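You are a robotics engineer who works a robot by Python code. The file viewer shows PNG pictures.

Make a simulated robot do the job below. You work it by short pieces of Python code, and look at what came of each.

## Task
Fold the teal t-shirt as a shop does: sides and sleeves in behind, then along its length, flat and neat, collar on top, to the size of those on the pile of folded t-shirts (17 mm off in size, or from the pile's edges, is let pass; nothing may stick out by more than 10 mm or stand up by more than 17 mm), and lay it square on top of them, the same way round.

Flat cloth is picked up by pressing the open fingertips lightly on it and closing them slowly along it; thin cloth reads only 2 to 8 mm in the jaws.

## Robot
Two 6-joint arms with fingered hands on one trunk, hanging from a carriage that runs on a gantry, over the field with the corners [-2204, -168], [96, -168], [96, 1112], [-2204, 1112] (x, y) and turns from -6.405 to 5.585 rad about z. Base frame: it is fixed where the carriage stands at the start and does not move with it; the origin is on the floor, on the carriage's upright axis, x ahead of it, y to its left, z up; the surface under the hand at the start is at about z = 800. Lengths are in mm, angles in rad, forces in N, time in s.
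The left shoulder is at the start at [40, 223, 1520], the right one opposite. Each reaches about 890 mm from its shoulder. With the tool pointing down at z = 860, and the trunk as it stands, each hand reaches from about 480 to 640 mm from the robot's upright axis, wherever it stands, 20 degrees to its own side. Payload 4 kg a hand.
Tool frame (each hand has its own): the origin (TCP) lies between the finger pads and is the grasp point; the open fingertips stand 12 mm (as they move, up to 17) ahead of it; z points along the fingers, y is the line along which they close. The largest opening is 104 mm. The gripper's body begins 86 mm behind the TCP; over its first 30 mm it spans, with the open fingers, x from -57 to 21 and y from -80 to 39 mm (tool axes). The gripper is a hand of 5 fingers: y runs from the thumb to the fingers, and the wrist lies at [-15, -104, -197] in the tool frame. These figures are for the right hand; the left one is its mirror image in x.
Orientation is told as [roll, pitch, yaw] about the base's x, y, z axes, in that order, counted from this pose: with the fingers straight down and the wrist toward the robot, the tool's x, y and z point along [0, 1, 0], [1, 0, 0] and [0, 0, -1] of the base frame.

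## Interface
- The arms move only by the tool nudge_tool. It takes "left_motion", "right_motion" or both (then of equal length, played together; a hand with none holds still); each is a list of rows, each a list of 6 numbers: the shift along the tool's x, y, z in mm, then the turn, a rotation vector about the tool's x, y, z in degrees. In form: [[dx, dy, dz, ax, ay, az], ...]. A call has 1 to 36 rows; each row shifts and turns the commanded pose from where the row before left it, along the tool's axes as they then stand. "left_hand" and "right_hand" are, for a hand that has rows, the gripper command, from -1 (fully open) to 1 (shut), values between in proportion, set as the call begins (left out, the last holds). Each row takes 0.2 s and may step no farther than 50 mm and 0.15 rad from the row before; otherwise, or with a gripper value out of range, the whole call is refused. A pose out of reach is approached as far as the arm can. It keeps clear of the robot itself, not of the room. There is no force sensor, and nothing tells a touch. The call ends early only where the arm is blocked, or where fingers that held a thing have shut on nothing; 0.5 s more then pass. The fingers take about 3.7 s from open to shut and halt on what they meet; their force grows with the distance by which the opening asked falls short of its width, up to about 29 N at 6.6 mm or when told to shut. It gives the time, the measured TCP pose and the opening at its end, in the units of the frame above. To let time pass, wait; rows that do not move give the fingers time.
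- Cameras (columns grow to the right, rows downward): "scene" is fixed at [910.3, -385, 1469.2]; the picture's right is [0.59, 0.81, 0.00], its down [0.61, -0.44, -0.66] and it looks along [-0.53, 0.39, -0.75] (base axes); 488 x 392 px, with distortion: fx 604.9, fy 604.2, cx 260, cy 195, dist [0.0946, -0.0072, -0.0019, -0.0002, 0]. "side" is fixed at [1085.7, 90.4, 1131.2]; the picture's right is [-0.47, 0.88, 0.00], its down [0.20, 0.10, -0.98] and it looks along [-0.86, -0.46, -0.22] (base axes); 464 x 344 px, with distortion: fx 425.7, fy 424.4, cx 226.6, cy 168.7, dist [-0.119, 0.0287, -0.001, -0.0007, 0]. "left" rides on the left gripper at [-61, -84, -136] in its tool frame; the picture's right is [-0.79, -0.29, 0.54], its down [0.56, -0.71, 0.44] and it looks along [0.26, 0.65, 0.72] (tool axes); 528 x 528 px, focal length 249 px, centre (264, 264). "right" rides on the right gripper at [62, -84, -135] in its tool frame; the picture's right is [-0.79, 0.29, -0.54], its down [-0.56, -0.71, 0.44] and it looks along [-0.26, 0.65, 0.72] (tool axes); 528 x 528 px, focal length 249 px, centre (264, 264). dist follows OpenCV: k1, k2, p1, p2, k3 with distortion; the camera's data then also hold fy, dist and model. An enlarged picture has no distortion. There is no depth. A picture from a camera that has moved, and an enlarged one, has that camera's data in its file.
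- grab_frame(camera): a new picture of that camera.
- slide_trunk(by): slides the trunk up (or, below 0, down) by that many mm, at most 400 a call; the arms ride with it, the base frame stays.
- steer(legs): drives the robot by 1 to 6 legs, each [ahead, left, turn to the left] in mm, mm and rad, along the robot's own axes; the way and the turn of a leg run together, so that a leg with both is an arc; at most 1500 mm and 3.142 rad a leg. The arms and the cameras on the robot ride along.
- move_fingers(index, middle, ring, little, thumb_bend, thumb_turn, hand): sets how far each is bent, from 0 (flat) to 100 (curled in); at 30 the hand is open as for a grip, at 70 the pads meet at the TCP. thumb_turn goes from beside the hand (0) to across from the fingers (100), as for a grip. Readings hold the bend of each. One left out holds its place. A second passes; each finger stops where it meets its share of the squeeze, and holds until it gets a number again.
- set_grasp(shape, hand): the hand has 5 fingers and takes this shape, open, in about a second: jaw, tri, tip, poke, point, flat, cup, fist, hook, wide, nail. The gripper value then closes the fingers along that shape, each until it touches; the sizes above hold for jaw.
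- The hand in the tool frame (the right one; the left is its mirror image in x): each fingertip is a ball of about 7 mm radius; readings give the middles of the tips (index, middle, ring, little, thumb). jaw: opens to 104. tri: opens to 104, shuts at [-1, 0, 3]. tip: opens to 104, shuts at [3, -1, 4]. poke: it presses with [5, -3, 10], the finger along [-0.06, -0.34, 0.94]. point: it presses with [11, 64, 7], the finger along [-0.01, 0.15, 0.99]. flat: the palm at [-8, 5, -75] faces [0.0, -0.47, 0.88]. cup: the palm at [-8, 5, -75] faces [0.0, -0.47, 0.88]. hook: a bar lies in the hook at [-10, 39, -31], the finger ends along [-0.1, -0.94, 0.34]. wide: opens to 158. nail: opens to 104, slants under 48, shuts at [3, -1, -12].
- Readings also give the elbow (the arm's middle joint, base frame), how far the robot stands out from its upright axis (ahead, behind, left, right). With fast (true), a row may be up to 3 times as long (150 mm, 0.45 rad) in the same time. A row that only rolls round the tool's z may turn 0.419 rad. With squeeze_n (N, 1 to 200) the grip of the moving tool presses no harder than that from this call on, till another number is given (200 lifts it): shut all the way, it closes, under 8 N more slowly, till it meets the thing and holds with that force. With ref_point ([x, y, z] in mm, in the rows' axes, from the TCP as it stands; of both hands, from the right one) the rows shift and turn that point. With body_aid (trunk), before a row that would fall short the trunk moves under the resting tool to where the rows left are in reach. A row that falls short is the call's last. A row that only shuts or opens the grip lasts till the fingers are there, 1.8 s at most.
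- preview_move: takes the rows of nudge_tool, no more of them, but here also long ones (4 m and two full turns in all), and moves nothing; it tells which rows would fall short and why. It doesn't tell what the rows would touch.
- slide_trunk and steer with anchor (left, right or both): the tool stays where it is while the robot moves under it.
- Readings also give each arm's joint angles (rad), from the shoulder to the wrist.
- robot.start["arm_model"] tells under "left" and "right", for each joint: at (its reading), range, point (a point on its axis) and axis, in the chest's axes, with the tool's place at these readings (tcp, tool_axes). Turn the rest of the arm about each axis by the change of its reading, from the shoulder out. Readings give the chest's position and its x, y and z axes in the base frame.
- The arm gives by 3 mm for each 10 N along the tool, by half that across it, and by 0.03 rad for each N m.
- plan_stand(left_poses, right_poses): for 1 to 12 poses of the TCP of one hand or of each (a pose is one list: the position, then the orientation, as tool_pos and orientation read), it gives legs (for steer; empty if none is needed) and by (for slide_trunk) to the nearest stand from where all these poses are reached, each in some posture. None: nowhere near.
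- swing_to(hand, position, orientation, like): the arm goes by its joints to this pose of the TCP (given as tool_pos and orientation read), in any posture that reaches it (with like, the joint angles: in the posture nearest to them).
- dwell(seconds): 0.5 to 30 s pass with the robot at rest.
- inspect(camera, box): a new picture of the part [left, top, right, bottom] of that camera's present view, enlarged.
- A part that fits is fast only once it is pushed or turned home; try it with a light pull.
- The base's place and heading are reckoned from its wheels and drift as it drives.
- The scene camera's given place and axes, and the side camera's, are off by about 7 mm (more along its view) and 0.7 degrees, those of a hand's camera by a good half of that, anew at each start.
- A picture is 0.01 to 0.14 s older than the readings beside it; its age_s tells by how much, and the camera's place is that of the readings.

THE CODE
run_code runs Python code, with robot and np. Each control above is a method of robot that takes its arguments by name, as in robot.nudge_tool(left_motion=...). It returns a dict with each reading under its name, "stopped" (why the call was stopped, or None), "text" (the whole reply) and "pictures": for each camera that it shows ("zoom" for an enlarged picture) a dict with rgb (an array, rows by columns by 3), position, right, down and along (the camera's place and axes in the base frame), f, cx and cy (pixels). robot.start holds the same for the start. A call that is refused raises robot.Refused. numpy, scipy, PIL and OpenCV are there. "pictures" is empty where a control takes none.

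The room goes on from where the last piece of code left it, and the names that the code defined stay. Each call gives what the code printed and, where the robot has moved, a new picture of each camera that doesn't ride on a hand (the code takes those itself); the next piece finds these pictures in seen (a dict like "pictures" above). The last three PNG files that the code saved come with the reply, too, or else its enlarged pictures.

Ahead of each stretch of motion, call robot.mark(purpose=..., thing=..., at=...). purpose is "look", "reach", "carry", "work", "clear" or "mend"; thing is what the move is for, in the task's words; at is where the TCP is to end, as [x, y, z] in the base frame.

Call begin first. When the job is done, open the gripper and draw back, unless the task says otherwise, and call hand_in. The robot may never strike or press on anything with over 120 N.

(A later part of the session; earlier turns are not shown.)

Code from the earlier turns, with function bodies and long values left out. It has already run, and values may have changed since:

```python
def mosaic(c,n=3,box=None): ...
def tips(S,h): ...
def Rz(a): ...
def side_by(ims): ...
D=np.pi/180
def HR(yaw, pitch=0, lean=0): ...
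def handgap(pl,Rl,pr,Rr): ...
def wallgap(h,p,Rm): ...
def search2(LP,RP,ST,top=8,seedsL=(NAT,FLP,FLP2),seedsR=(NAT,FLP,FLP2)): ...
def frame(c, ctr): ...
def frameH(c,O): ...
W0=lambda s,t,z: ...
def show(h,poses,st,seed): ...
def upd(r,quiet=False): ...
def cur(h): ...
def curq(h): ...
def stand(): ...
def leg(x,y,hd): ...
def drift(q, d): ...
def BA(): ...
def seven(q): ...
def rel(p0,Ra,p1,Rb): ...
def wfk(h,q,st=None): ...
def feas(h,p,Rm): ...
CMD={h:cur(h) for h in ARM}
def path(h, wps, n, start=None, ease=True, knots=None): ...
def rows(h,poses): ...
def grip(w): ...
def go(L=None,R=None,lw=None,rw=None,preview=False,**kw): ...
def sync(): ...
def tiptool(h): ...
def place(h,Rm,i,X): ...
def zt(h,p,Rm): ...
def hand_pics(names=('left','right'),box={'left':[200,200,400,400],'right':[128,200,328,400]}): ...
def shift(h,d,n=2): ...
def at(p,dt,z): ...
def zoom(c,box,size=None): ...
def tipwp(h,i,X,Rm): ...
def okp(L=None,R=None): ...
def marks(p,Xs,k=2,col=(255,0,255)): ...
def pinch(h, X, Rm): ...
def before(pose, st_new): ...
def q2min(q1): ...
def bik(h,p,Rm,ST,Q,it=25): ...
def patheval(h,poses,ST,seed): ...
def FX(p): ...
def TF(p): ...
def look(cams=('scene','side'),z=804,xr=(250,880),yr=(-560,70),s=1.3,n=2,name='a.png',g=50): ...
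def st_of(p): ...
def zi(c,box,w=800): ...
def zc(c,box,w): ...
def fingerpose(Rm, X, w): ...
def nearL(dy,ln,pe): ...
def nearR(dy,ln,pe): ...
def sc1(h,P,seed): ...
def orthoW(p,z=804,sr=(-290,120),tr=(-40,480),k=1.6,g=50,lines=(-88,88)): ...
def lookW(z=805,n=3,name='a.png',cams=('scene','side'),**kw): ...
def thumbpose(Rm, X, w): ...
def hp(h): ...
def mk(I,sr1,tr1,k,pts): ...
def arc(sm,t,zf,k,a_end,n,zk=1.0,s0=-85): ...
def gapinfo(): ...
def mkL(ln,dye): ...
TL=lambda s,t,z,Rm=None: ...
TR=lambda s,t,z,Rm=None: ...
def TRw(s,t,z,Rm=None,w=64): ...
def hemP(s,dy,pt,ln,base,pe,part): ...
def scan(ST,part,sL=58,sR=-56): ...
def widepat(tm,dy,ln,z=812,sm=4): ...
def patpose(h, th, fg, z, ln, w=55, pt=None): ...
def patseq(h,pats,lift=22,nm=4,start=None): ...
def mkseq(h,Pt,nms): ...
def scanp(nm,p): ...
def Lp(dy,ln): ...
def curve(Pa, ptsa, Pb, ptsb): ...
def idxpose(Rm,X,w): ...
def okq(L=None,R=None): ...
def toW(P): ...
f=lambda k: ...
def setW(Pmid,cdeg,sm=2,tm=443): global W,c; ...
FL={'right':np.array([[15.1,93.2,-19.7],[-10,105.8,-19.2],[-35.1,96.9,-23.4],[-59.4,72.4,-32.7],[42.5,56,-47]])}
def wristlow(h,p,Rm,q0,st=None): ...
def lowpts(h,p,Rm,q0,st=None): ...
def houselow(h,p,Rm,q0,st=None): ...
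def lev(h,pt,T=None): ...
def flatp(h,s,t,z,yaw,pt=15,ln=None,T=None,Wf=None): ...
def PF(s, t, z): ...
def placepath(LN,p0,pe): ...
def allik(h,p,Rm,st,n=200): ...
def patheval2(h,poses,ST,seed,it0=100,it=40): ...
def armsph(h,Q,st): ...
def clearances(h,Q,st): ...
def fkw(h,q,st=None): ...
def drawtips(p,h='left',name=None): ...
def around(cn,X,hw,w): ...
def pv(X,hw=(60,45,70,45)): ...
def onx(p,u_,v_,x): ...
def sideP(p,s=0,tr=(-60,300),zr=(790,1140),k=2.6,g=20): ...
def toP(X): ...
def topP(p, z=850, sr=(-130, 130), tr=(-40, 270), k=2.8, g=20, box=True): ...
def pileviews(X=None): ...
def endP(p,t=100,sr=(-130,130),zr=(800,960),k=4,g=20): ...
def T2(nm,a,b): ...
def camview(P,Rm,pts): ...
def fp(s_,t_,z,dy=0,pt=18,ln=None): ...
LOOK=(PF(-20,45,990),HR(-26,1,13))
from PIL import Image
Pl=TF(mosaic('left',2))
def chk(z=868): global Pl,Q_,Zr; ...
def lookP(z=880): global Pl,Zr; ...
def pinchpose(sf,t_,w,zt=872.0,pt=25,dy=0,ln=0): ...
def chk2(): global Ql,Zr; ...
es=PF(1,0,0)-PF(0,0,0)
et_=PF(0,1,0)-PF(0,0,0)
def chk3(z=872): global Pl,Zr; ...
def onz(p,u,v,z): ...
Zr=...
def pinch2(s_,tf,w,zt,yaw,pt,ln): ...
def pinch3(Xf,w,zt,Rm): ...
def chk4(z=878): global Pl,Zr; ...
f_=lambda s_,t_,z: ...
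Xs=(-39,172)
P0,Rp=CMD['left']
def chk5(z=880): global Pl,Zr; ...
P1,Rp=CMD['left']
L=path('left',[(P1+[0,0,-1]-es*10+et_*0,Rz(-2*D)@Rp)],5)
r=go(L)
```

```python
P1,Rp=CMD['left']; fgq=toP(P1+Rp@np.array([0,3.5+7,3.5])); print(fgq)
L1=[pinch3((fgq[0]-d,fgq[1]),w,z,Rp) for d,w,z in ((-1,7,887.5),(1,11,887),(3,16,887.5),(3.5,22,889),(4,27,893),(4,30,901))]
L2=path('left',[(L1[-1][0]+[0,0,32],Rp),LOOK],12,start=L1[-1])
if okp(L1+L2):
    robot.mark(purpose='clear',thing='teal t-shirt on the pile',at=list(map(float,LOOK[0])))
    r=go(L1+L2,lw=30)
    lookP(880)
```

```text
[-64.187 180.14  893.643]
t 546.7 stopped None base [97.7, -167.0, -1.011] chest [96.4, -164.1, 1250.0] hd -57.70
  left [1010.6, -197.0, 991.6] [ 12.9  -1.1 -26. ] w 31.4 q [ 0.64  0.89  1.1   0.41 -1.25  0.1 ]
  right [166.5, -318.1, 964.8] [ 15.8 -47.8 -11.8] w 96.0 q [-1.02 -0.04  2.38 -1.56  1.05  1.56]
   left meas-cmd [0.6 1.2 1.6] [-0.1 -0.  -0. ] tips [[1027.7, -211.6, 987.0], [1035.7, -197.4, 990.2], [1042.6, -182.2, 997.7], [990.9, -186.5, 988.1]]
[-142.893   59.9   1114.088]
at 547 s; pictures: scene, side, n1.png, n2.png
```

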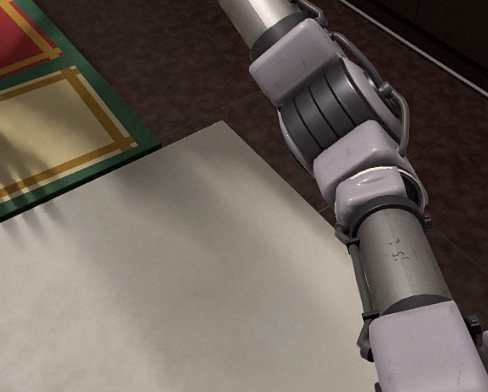

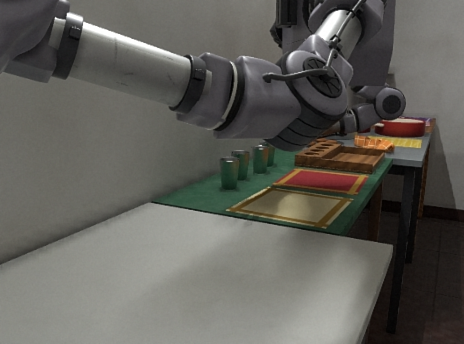

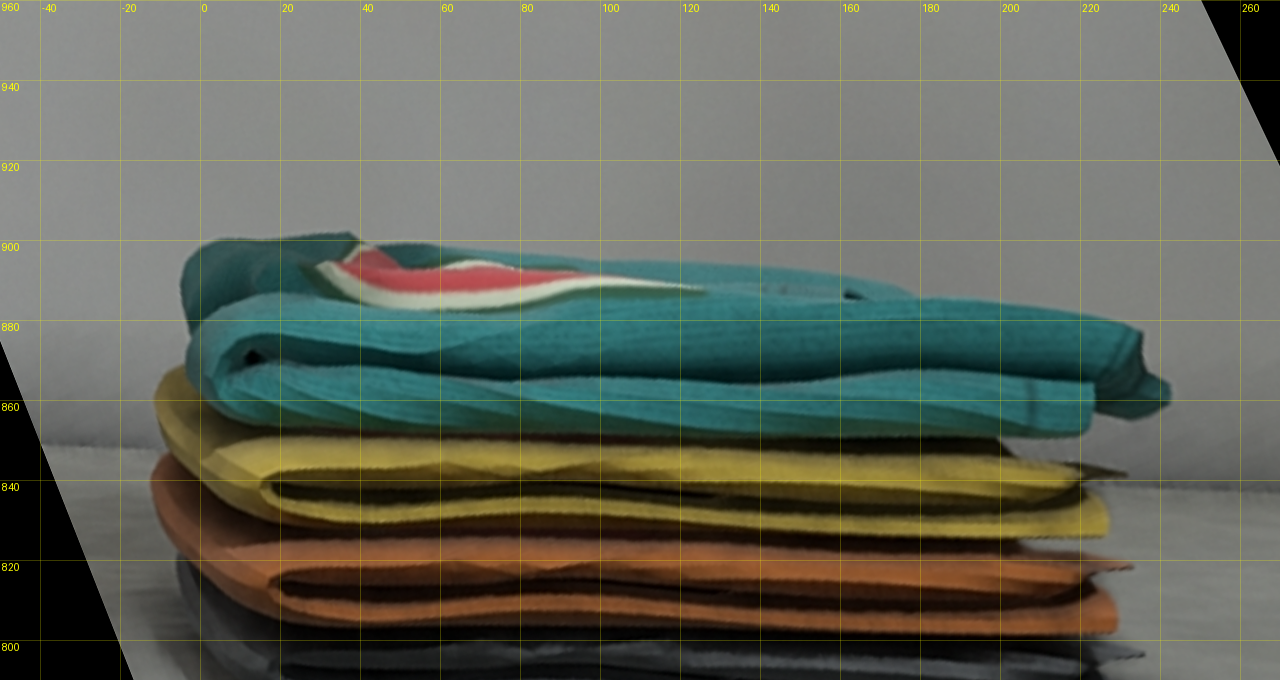

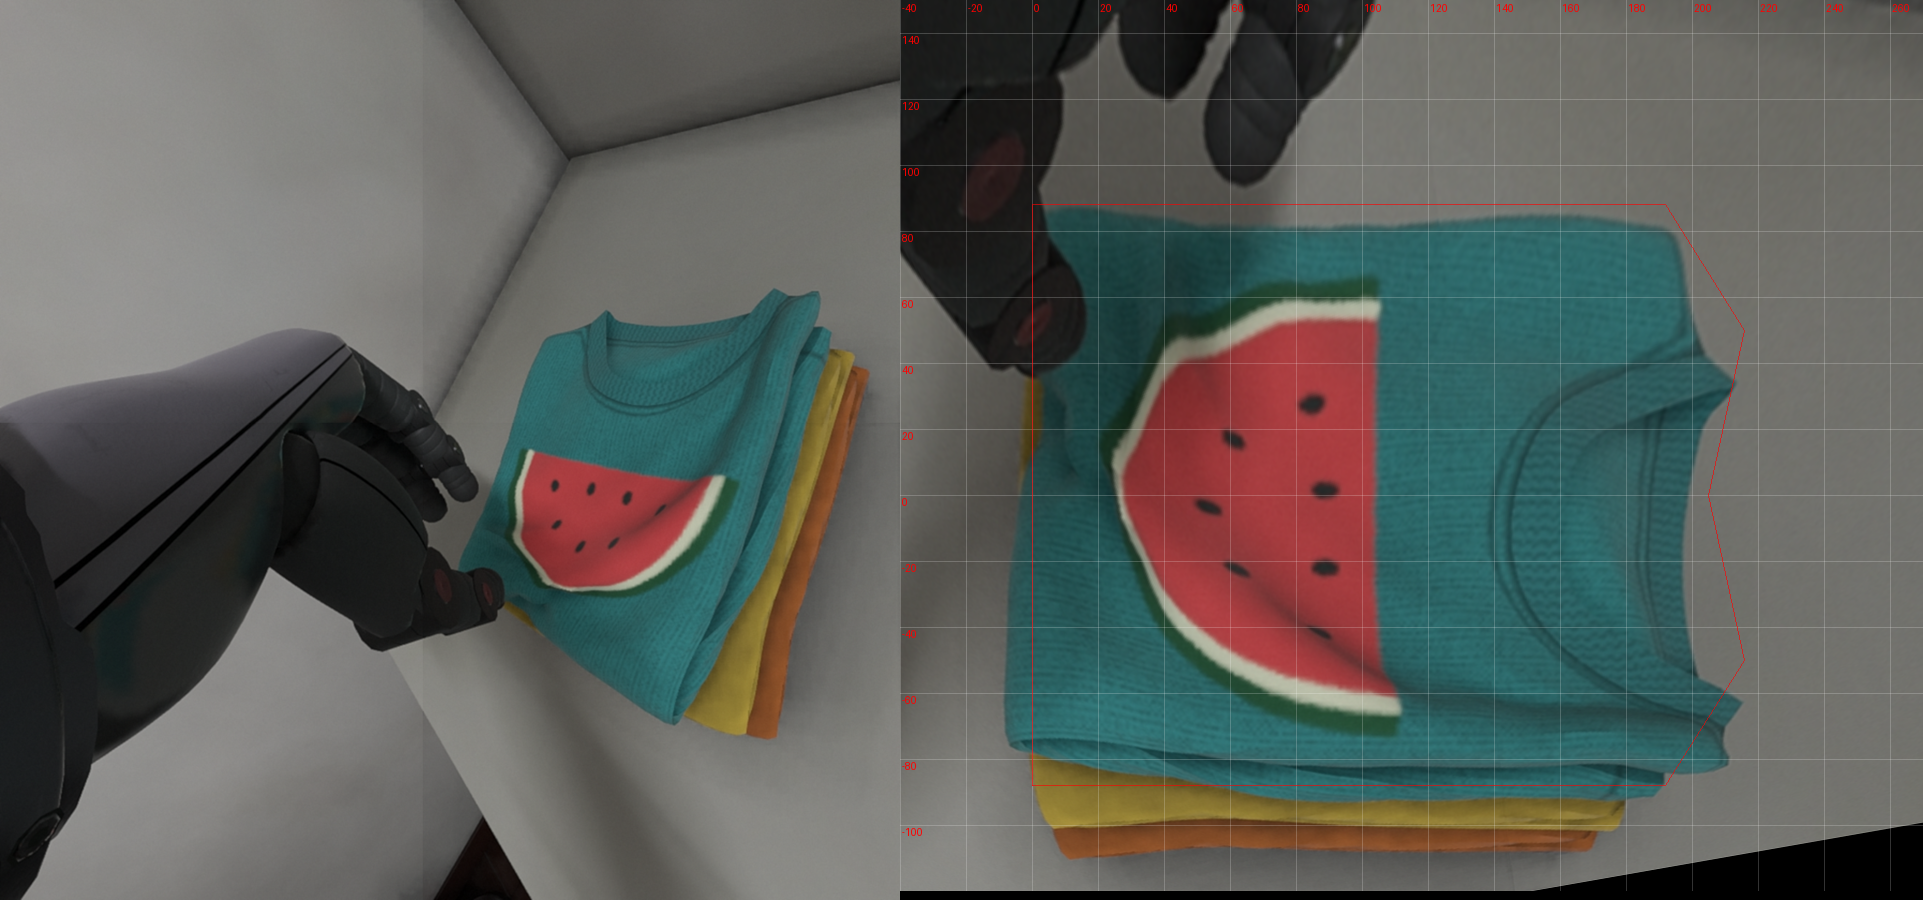

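```python
ZL=zc('left',[255,155,525,445],1350); ZR=around('right',PF(0,110,870),36,1500)
Image.fromarray(ZL['rgb']).save('n1.png'); Image.fromarray(ZR['rgb']).crop((0,300,1500,1400)).save('n2.png')
for dy,pt in ((-12,20),(-12,17),(-18,20)):
    wp=[fp(-48,168,925,dy,pt),fp(-58,168,880,dy,pt)]
    e=patheval2('left',path('left',wp,16,start=LOOK),[stand()],curq('left'))
    print(dy,pt,e['score'].round(2),e['Q'][-1,0].round(2),houselow('left',*wp[-1],e['Q'][-1,0])[0], toP(wp[1][0]+FL['left']@wp[1][1].T).round(0).tolist())
for dy,pt in ((-43,18),(-35,18),(-28,18)):
    wp=[fp(62,32,925,dy,pt),fp(62,30,880,dy,pt)]
    e=patheval2('left',path('left',wp,16,start=LOOK),[stand()],curq('left'))
    print(dy,pt,e['score'].round(2),e['Q'][-1,0].round(2),houselow('left',*wp[-1],e['Q'][-1,0])[0], toP(wp[1][0]+FL['left']@wp[1][1].T).round(0).tolist())
```

```text
-12 20 [1.93] [ 0.33  0.43  1.18 -0.44 -0.92  1.18] [([786.0, -272.0], 1015), ([694.0, -348.0], 880)] [[-75.0, 190.0, 883.0], [-58.0, 168.0, 880.0], [-62.0, 141.0, 880.0], [-81.0, 111.0, 883.0], [-125.0, 202.0, 893.0]]
-12 17 [1.92] [ 0.34  0.44  1.22 -0.35 -0.97  1.12] [([794.0, -264.0], 1020), ([697.0, -350.0], 896)] [[-74.0, 189.0, 884.0], [-58.0, 168.0, 880.0], [-62.0, 141.0, 880.0], [-80.0, 111.0, 884.0], [-124.0, 202.0, 896.0]]
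-18 20 [1.92] [ 0.26  0.48  1.25 -0.33 -0.86  1.09] [([792.0, -243.0], 1010), ([695.0, -323.0], 881)] [[-77.0, 188.0, 883.0], [-58.0, 168.0, 880.0], [-59.0, 141.0, 880.0], [-75.0, 109.0, 883.0], [-128.0, 195.0, 893.0]]
-43 18 [0.86] [ 0.03  1.05  1.02  1.3  -0.38 -0.15] [([918.0, 59.0], 925), ([837.0, -98.0], 960)] [[37.0, 40.0, 884.0], [62.0, 30.0, 880.0], [72.0, 5.0, 880.0], [72.0, -30.0, 884.0], [-12.0, 25.0, 895.0]]
-35 18 [1.05] [-0.01  0.99  1.1   0.73 -0.37  0.46] [([914.0, 16.0], 970), ([804.0, -116.0], 917)] [[38.0, 43.0, 884.0], [62.0, 30.0, 880.0], [69.0, 4.0, 880.0], [63.0, -31.0, 884.0], [-12.0, 35.0, 895.0]]
-28 18 [1.35] [ 0.01  0.93  1.12  0.39 -0.44  0.79] [([901.0, -25.0], 996), ([792.0, -132.0], 901)] [[40.0, 46.0, 884.0], [62.0, 30.0, 880.0], [65.0, 3.0, 880.0], [56.0, -31.0, 884.0], [-11.0, 44.0, 895.0]]
at 547 s; pictures: n1.png, n2.png
```

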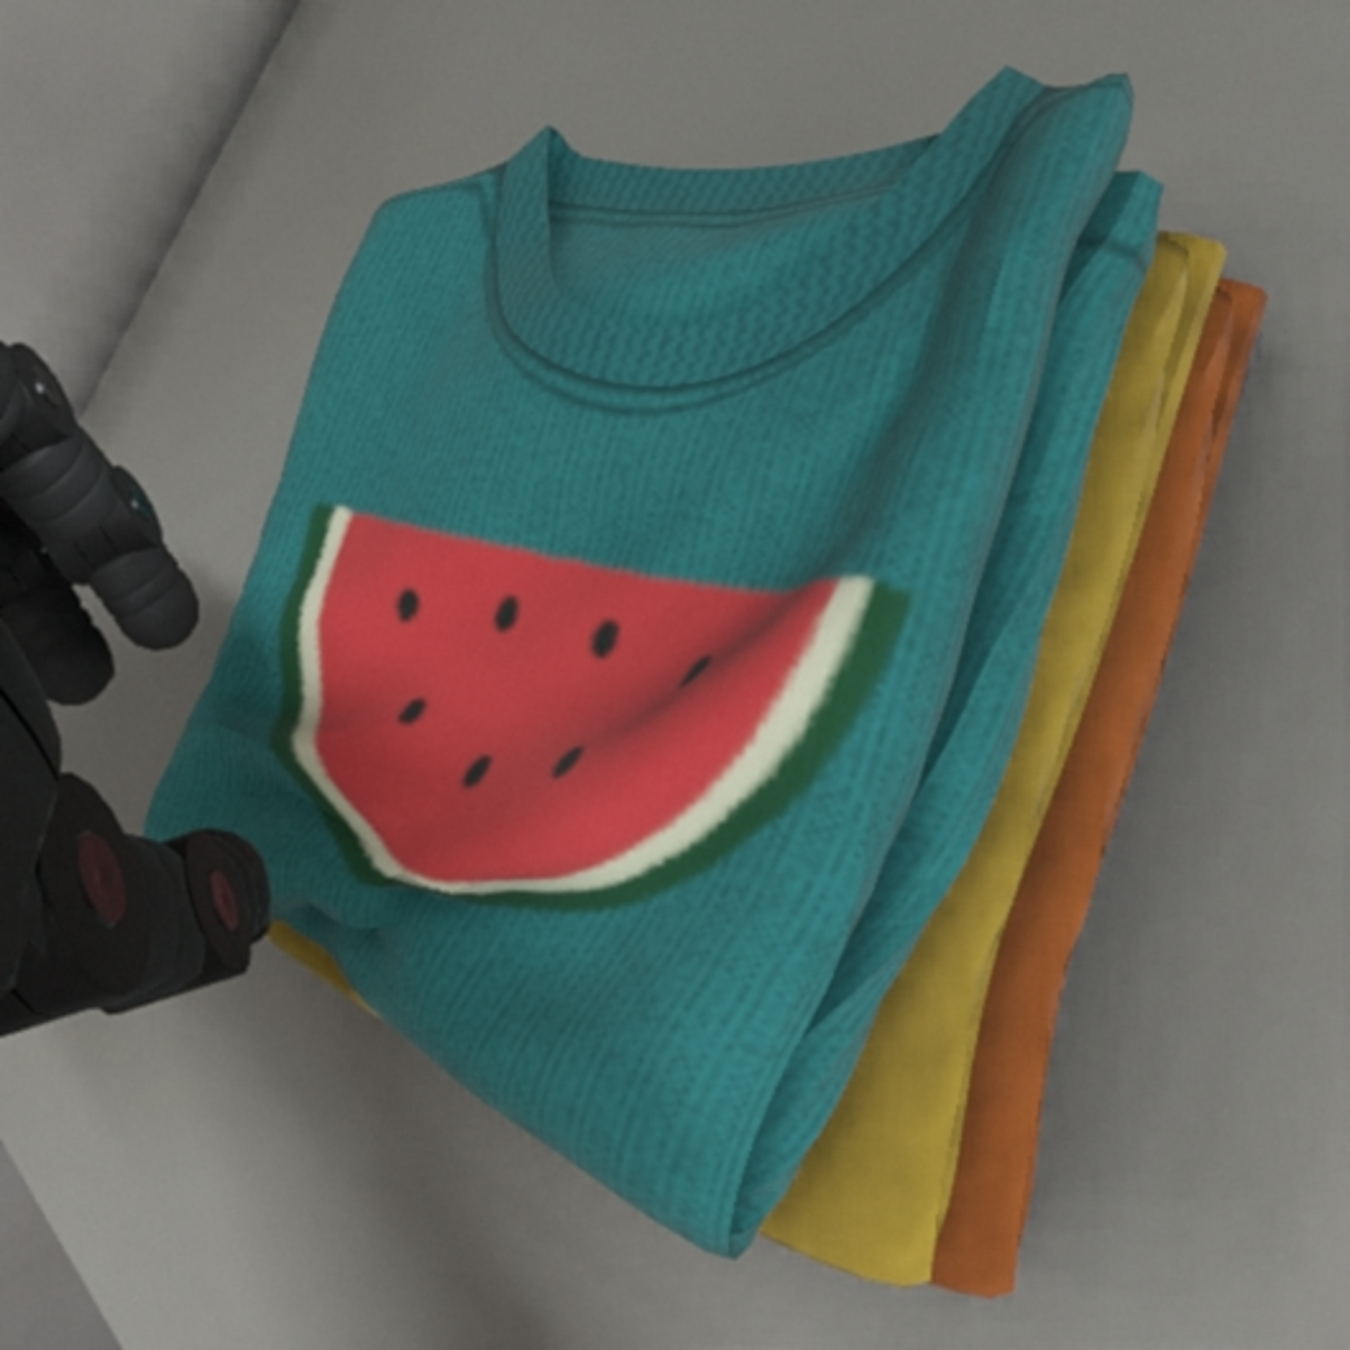

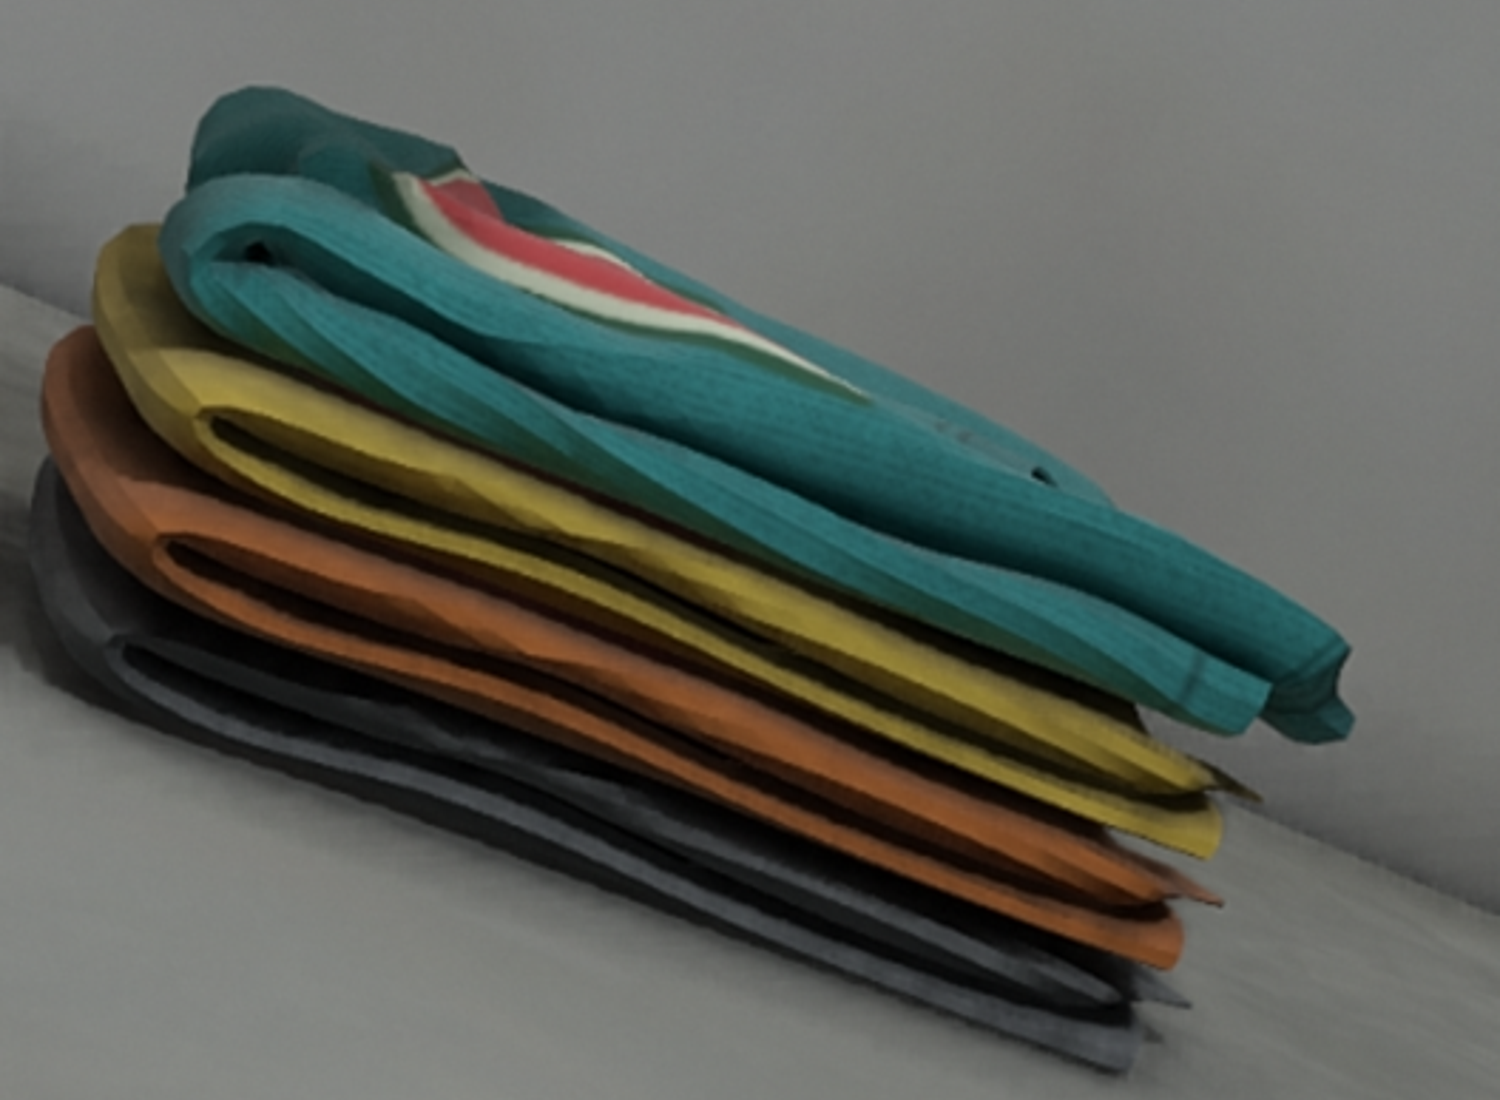

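```python
dy,pt=-14,20
A1=path('left',[fp(-35,140,950,-22,14),fp(-49,164,912,dy,pt)],11)
A2=path('left',[fp(-52,165,897,dy,pt),fp(-59,165,880,dy,pt)],8,start=A1[-1],knots=[0,.4,1])
L=A1+A2+[A2[-1]]*14
e=patheval2('left',L,[stand()],curq('left')); print(e['score'],e['dq'])
if e['score'][0]>0.5 and okp(L):
    robot.mark(purpose='work',thing='near edge of the teal t-shirt, pressed flat',at=list(map(float,L[-1][0])))
    upd(robot.set_grasp(shape='flat',hand='left'),quiet=True)
    r=go(L); print(toP(tips(r,'left')).round(1).tolist())
    Q=zc('left',[170,130,430,390],1040); Image.fromarray(Q['rgb']).save('n1.png')
```

```text
[1.917] [0.149]
t 554.3 stopped None base [97.7, -167.0, -1.011] chest [96.5, -164.0, 1250.0] hd -57.70
  left [904.3, -330.6, 828.5] [ -3.8 -20.1  -1.6] w 96.0 q [ 0.3   0.45  1.23 -0.4  -0.91  1.15]
  right [166.5, -318.0, 964.8] [ 15.8 -47.8 -11.8] w 96.0 q [-1.02 -0.04  2.38 -1.56  1.05  1.56]
   left meas-cmd [0.8 1.6 1.6] [ 0.2 -0.1  0.2] tips [[985.2, -345.9, 886.4], [997.5, -321.0, 882.8], [988.4, -297.2, 882.2], [940.5, -368.9, 894.4]]
[[-75.8, 183.9, 886.4], [-58.4, 162.3, 882.8], [-62.3, 137.1, 882.2], [-78.9, 106.4, 885.4], [-124.3, 196.9, 894.4]]
at 554 s; pictures: scene, side, n1.png
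```

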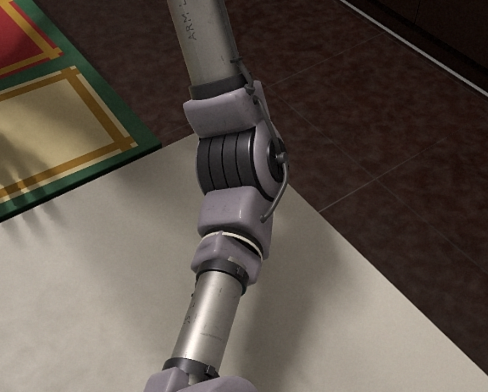

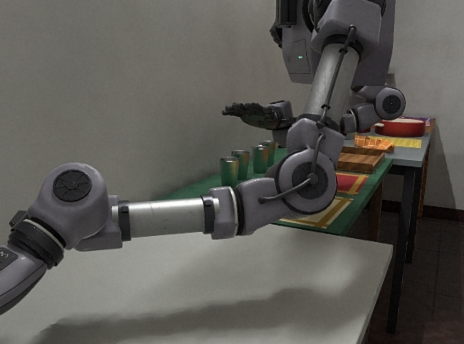

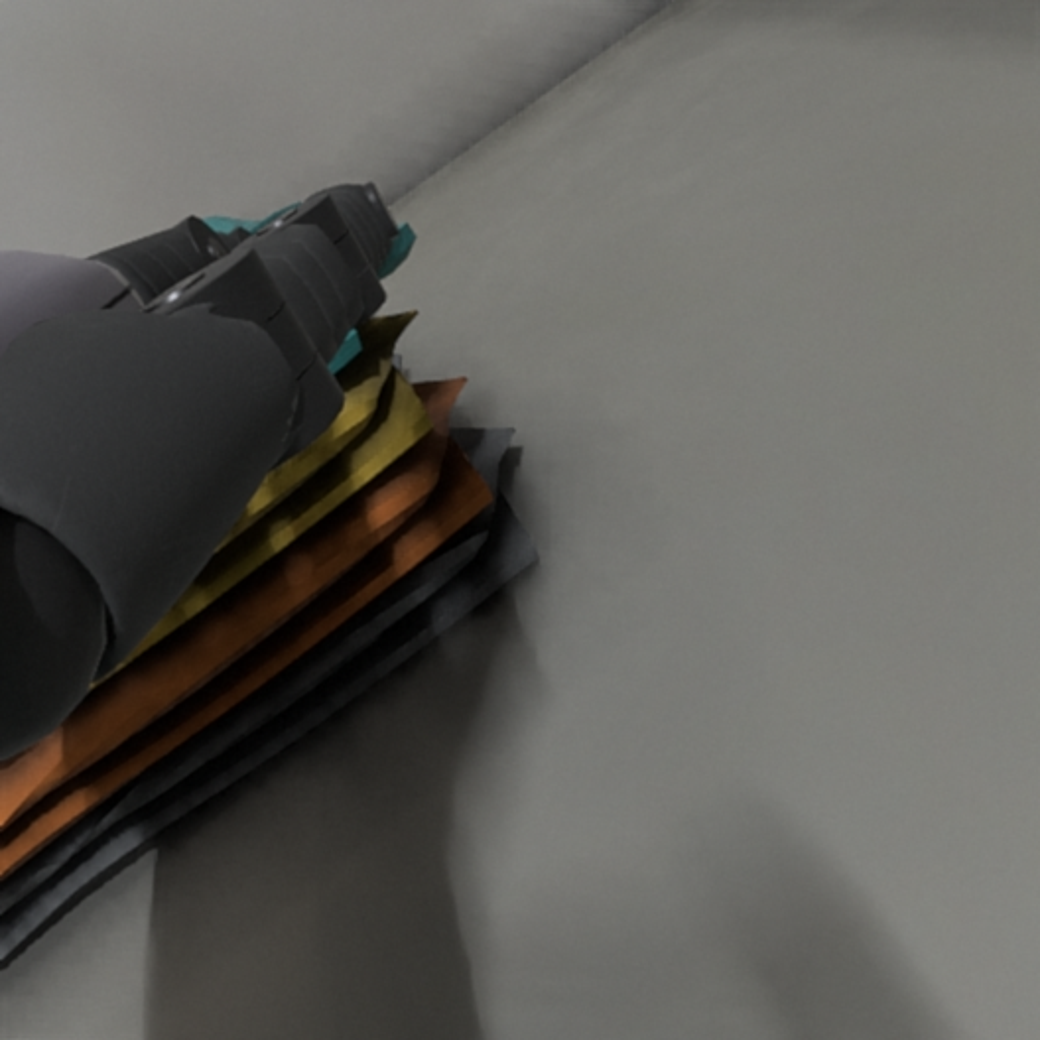

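```python
a=CMD['left']
dy,pt=-36,19
H=fp(60,38,918,dy,pt)
L=path('left',[(a[0]+[0,0,32],a[1]),fp(10,95,935,-26,17),H],16)
e=patheval2('left',L,[stand()],curq('left')); print(e['score'],e['dq'])
if e['score'][0]>0.5 and okp(L):
    robot.mark(purpose='reach',thing='far fold corner of the teal t-shirt',at=list(map(float,fp(60,32,880,dy,pt)[0])))
    r=go(L); print(toP(tips(r,'left')).round(1).tolist())
    chk4(884)
```

```text
[1.053] [0.1]
t 557.9 stopped None base [97.7, -167.0, -1.011] chest [96.4, -164.0, 1250.0] hd -57.70
  left [995.8, -144.3, 867.5] [ -4.6 -19.1 -23.6] w 96.0 q [-0.09  1.08  1.2   0.7  -0.37  0.6 ]
  right [166.4, -317.9, 964.8] [ 15.8 -47.8 -11.8] w 96.0 q [-1.02 -0.04  2.38 -1.56  1.05  1.56]
   left meas-cmd [0.3 2.4 0.9] [-0.1 -0.   0.1] tips [[1066.1, -188.8, 924.1], [1086.8, -170.5, 919.9], [1089.7, -145.1, 919.0], [1016.2, -193.1, 933.2]]
[[36.8, 47.7, 924.1], [60.9, 34.3, 919.9], [69.1, 10.1, 919.0], [62.9, -25.4, 921.8], [-12.9, 41.3, 933.2]]
[-153.761  -46.618  976.977]
at 558 s; pictures: scene, side, n1.png, n2.png
```

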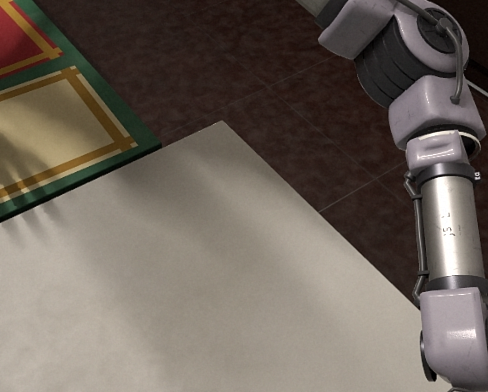

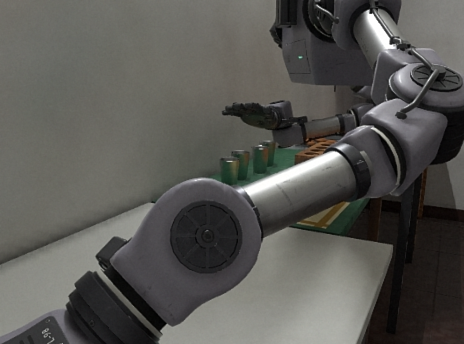

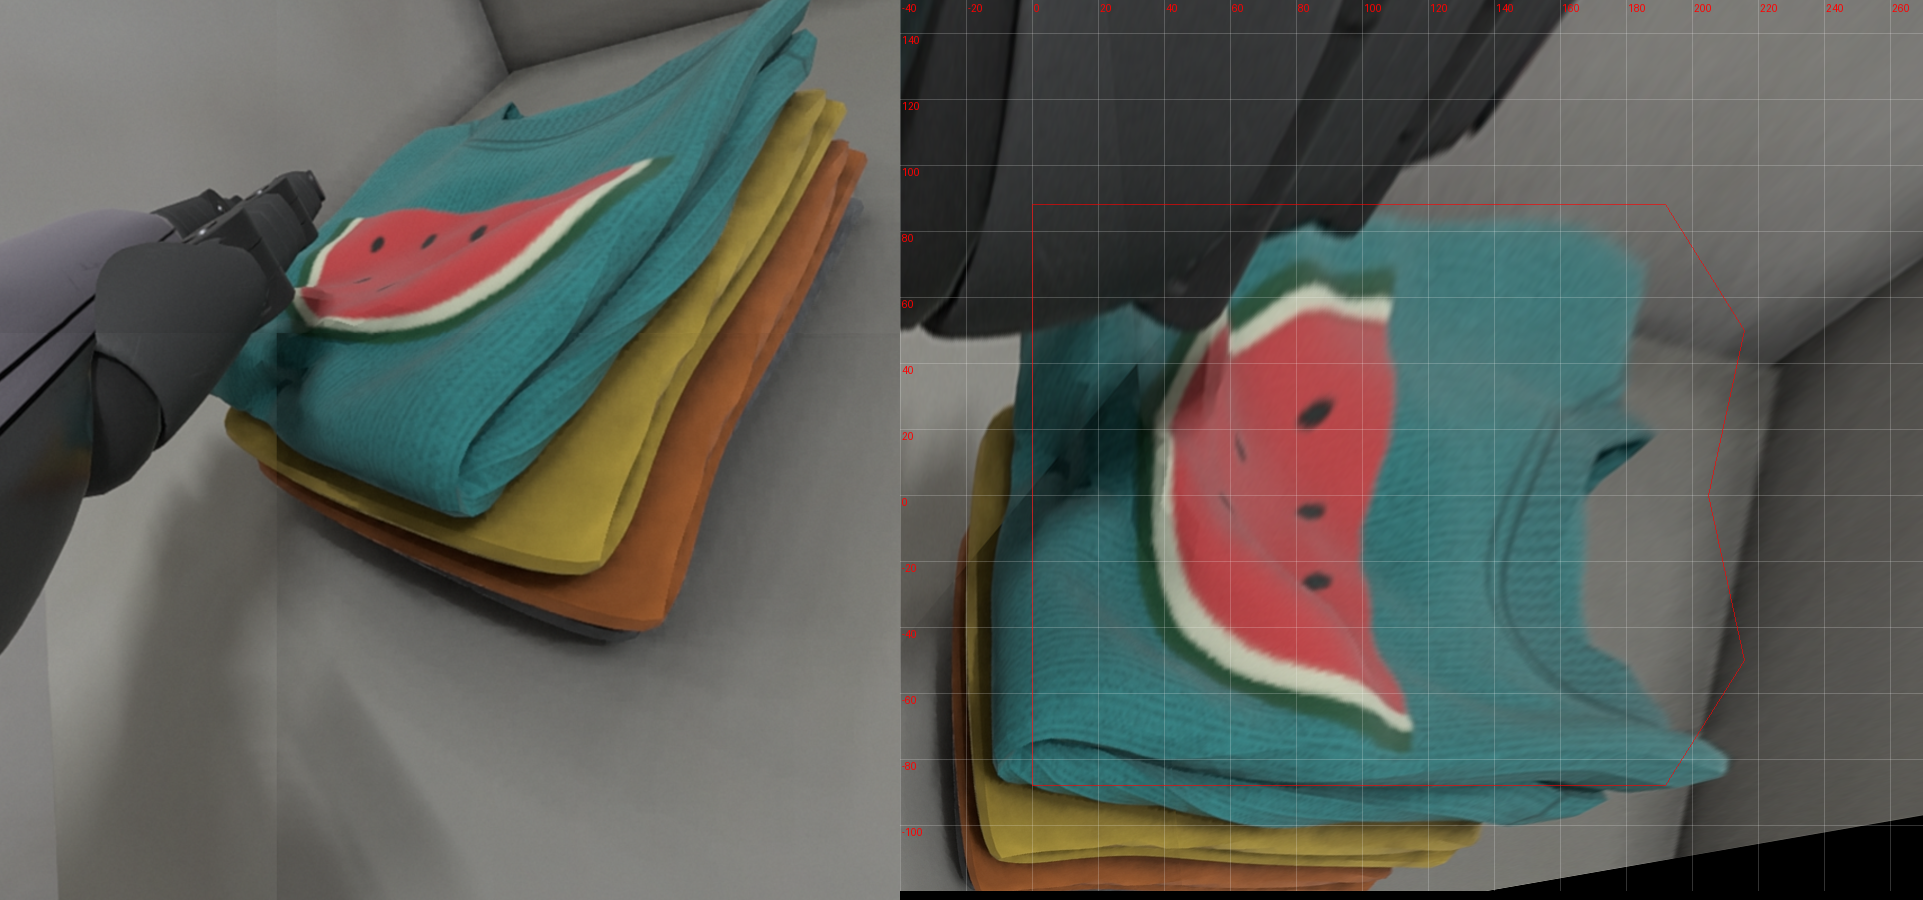

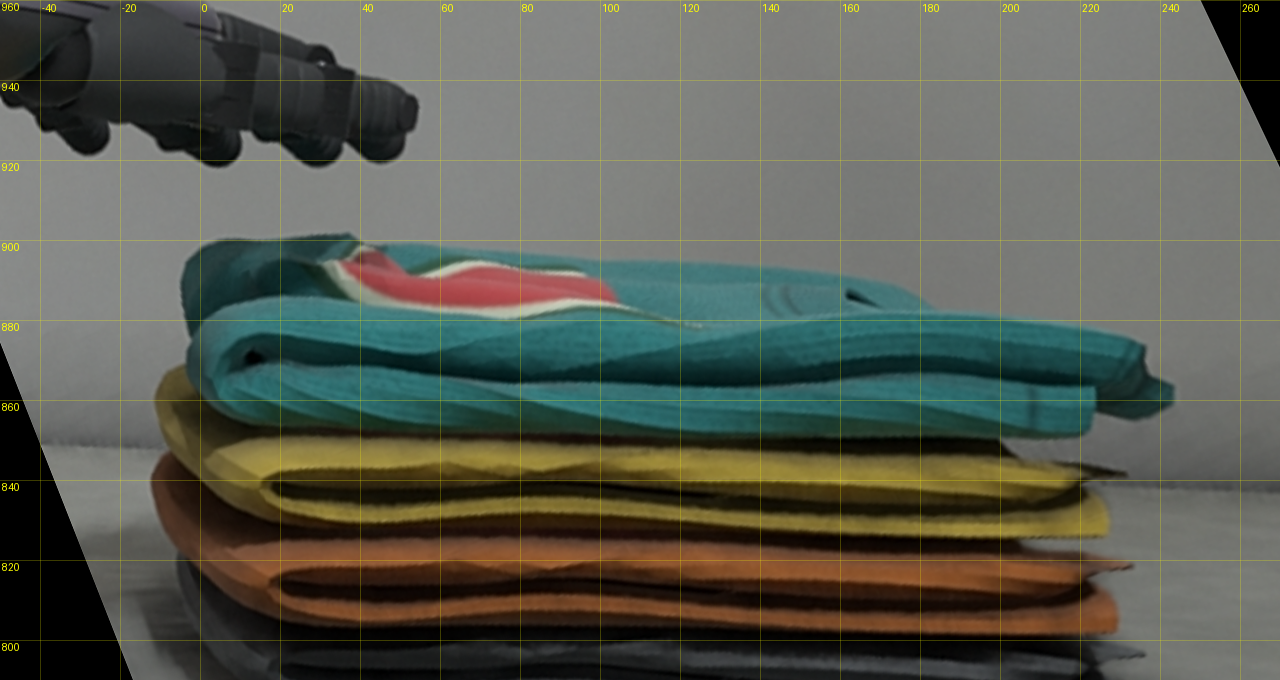

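```python
ln=lev('left',pt,FL['left'])+3
a=fp(60,36,879.5,dy,pt,ln)
L=path('left',[fp(60,39,900,dy,pt,ln),a],9,knots=[0,.35,1])+[a]*18
L2=path('left',[(a[0]+[0,0,32],a[1]),LOOK],12,start=a)
if okp(L) :
    robot.mark(purpose='work',thing='far fold corner of the teal t-shirt, pressed flat',at=list(map(float,a[0])))
    r=go(L); print(toP(tips(r,'left')).round(1).tolist())
    Zr=around('right',PF(0,110,870),40,1500); sideP(Zr,tr=(-50,270),zr=(790,960),k=4).save('n0.png')
    robot.mark(purpose='look',thing='teal t-shirt on the pile',at=list(map(float,LOOK[0])))
    r=go(L2); lookP(880)
```

```text
t 563.5 stopped None base [97.7, -167.0, -1.011] chest [96.4, -164.0, 1250.0] hd -57.70
  left [996.1, -142.2, 828.9] [ -1.7 -19.2 -23.7] w 0.0 q [ 0.    0.96  1.1   0.61 -0.36  0.51]
  right [166.4, -318.0, 964.8] [ 15.8 -47.8 -11.8] w 96.0 q [-1.02 -0.04  2.38 -1.56  1.05  1.56]
   left meas-cmd [0.5 1.7 1.3] [-0.3 -0.1 -0.1] tips [[1065.9, -188.1, 885.0], [1086.2, -170.6, 881.5], [1088.9, -143.9, 882.3], [1015.9, -193.5, 892.9]]
[[36.7, 47.0, 885.0], [60.3, 34.2, 881.5], [68.6, 8.7, 882.3], [61.8, -26.5, 886.2], [-13.3, 41.6, 892.9]]
t 566.3 stopped None base [97.6, -167.0, -1.011] chest [96.3, -164.0, 1250.0] hd -57.70
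  left [1010.7, -196.4, 991.5] [ 13.   -1.3 -26.1] w 0.0 q [ 0.64  0.89  1.1   0.41 -1.25  0.1 ]
  right [166.3, -318.0, 964.8] [ 15.8 -47.8 -11.8] w 96.0 q [-1.02 -0.04  2.38 -1.56  1.05  1.56]
   left meas-cmd [0.7 1.8 1.5] [-0.1 -0.3 -0.1] tips [[1087.8, -256.5, 1015.2], [1107.7, -238.2, 1014.7], [1111.1, -213.4, 1024.4], [1039.7, -266.1, 1029.0]]
[-143.228   59.005 1113.486]
at 566 s; pictures: scene, side, n0.png, n1.png, n2.png
```

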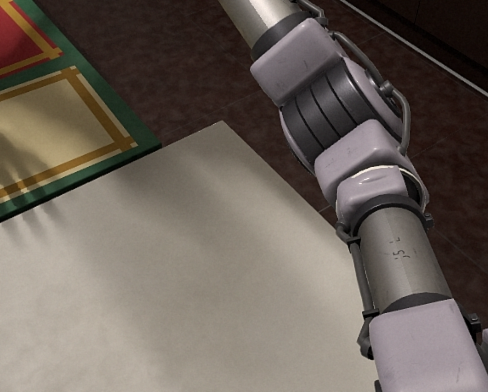

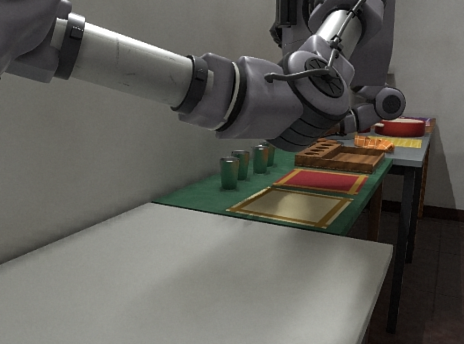

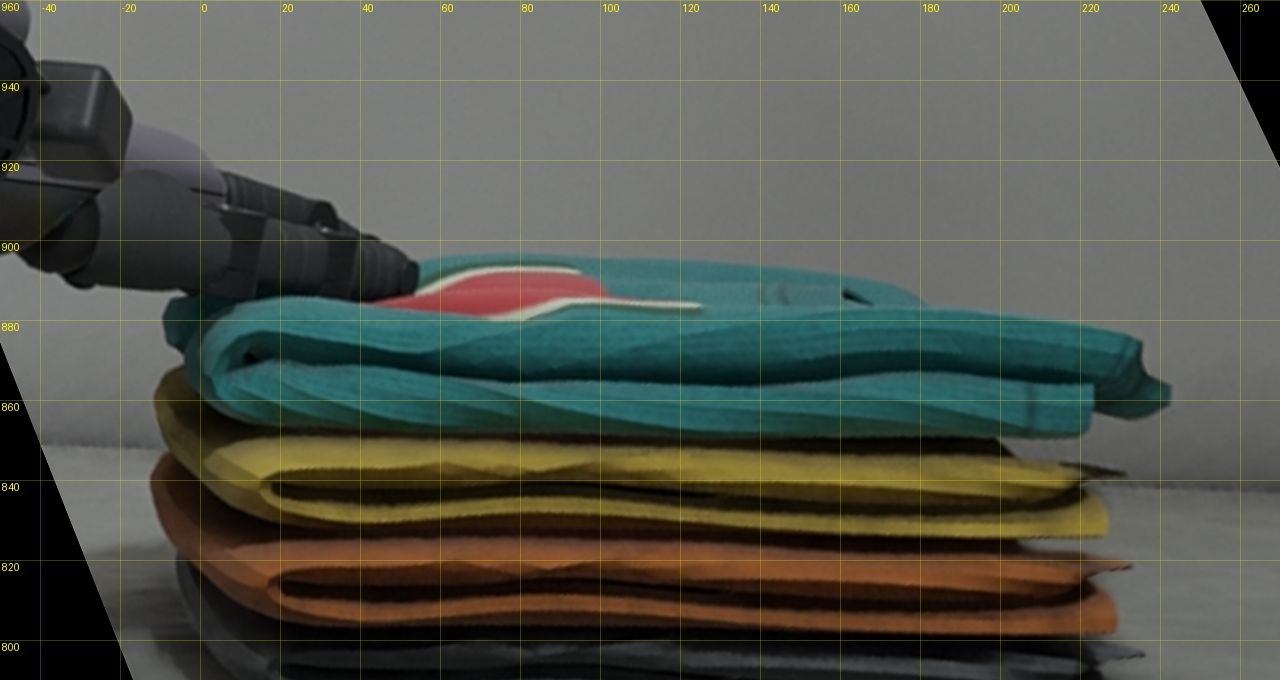

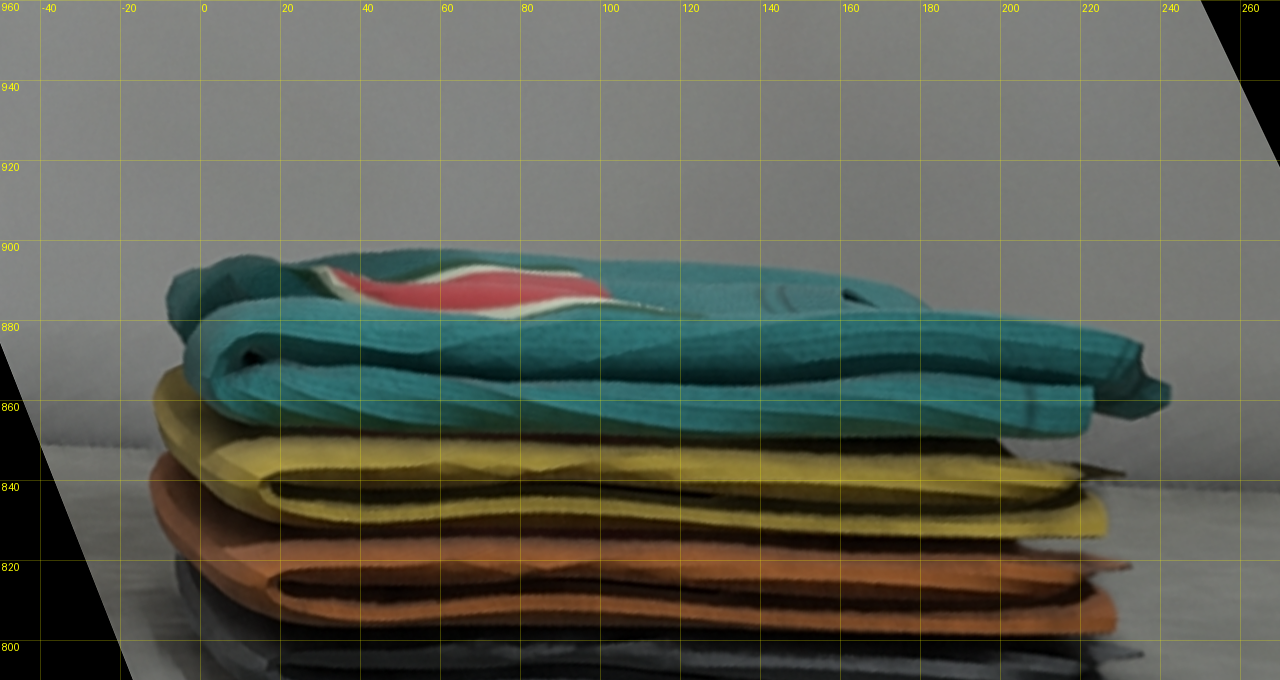

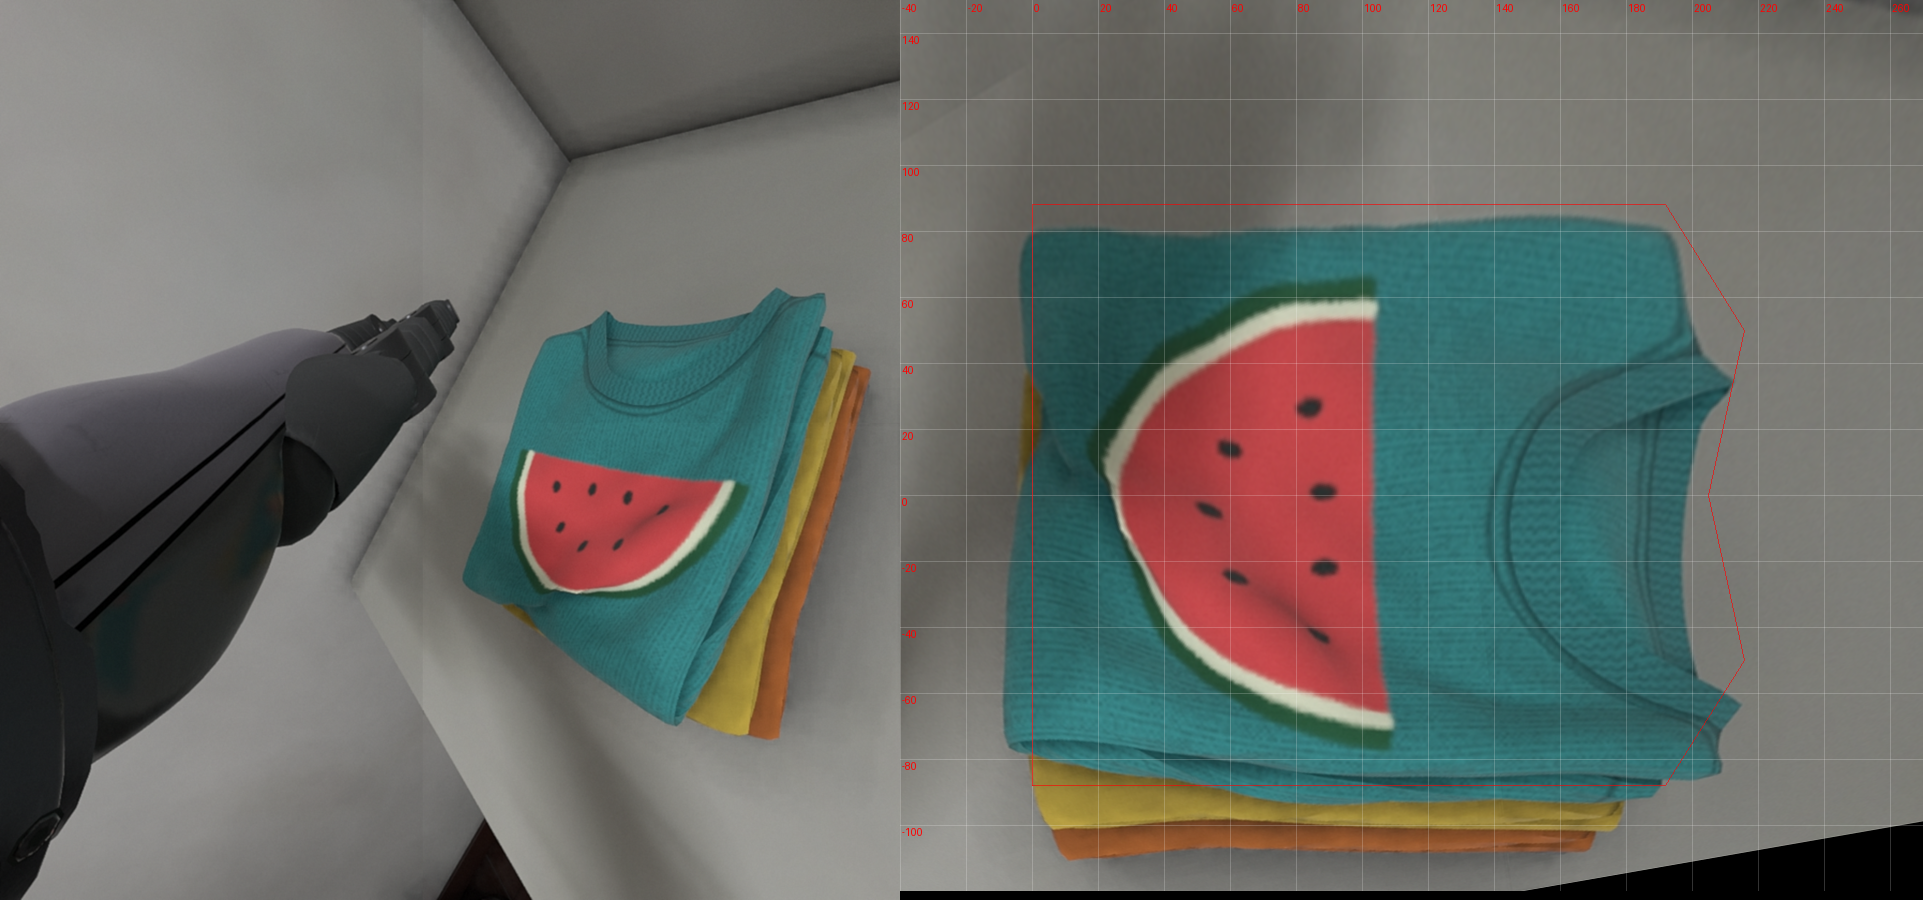

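```python
for dy,pt in ((-10,23),(-12,22),(-5,23)):
    wp=[fp(8,18,925,dy,pt),fp(8,18,880.5,dy,pt)]
    e=patheval2('left',path('left',wp,16,start=LOOK),[stand()],curq('left'))
    P,Rm=wp[1]
    print(dy,pt,e['score'].round(2),e['dq'].round(2),e['Q'][-1,0].round(2),houselow('left',*wp[-1],e['Q'][-1,0]), toP(P+FL['left']@Rm.T).round(0).tolist(),'palm',toP(P+Rm@[8,5,-75]).round(0),'cam',toP(P+Rm@[-61,-84,-136]).round(0))
print(toP(cur('left')[0]-CMD['left'][0]+PF(0,0,0)))
```

```text
-10 23 [1.67] [0.14] [-0.02  0.75  1.29 -0.28 -0.8   1.42] ([([812.0, -144.0], 1016), ([724.0, -180.0], 864)], array([-0.02,  0.75,  1.29, -0.28, -0.8 ,  1.42]), array([999., 956.])) [[-8.0, 40.0, 882.0], [8.0, 18.0, 880.0], [3.0, -9.0, 881.0], [-17.0, -38.0, 882.0], [-58.0, 55.0, 889.0]] palm [-105.   -3.  893.] cam [-222.   43.  918.]
-12 22 [1.54] [0.15] [-0.06  0.79  1.32 -0.22 -0.77  1.41] ([([816.0, -133.0], 1019), ([724.0, -169.0], 868)], array([-0.06,  0.79,  1.32, -0.22, -0.77,  1.41]), array([1006.,  963.])) [[-9.0, 40.0, 883.0], [8.0, 18.0, 880.0], [4.0, -9.0, 881.0], [-15.0, -39.0, 882.0], [-59.0, 52.0, 891.0]] palm [-104.   -7.  895.] cam [-222.   34.  922.]
-5 23 [1.86] [0.13] [ 0.05  0.7   1.26 -0.33 -0.89  1.43] ([([811.0, -164.0], 1017), ([726.0, -206.0], 864)], array([ 0.05,  0.7 ,  1.26, -0.33, -0.89,  1.43]), array([989., 948.])) [[-6.0, 41.0, 882.0], [8.0, 18.0, 880.0], [0.0, -8.0, 881.0], [-22.0, -35.0, 882.0], [-54.0, 61.0, 889.0]] palm [-107.    7.  893.] cam [-219.   63.  918.]
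[ 1.029 -1.646  1.5  ]
at 566 s; pictures: none, as the robot has not moved
```

```python
dy,pt=-10,22
a=fp(8,19,879.5,dy,pt)
A1=path('left',[fp(6,24,955,-22,15),fp(8,20,910,dy,pt)],11)
A2=path('left',[fp(8,20,895,dy,pt),a],7,start=A1[-1],knots=[0,.45,1])
L=A1+A2+[a]*15
L2=path('left',[(a[0]+[0,0,34],a[1]),LOOK],13,start=a)
e=patheval2('left',L+L2,[stand()],curq('left')); print(e['score'],e['dq'])
if e['score'][0]>0.5 and okp(L):
    robot.mark(purpose='work',thing='fold of the teal t-shirt, pressed flat',at=list(map(float,a[0])))
    r=go(L); print(toP(tips(r,'left')).round(1).tolist())
    robot.mark(purpose='clear',thing='teal t-shirt on the pile',at=list(map(float,LOOK[0])))
    r=go(L2); lookP(880)
```

```text
[-1.] [0.34]
at 566 s; pictures: none, as the robot has not moved
```

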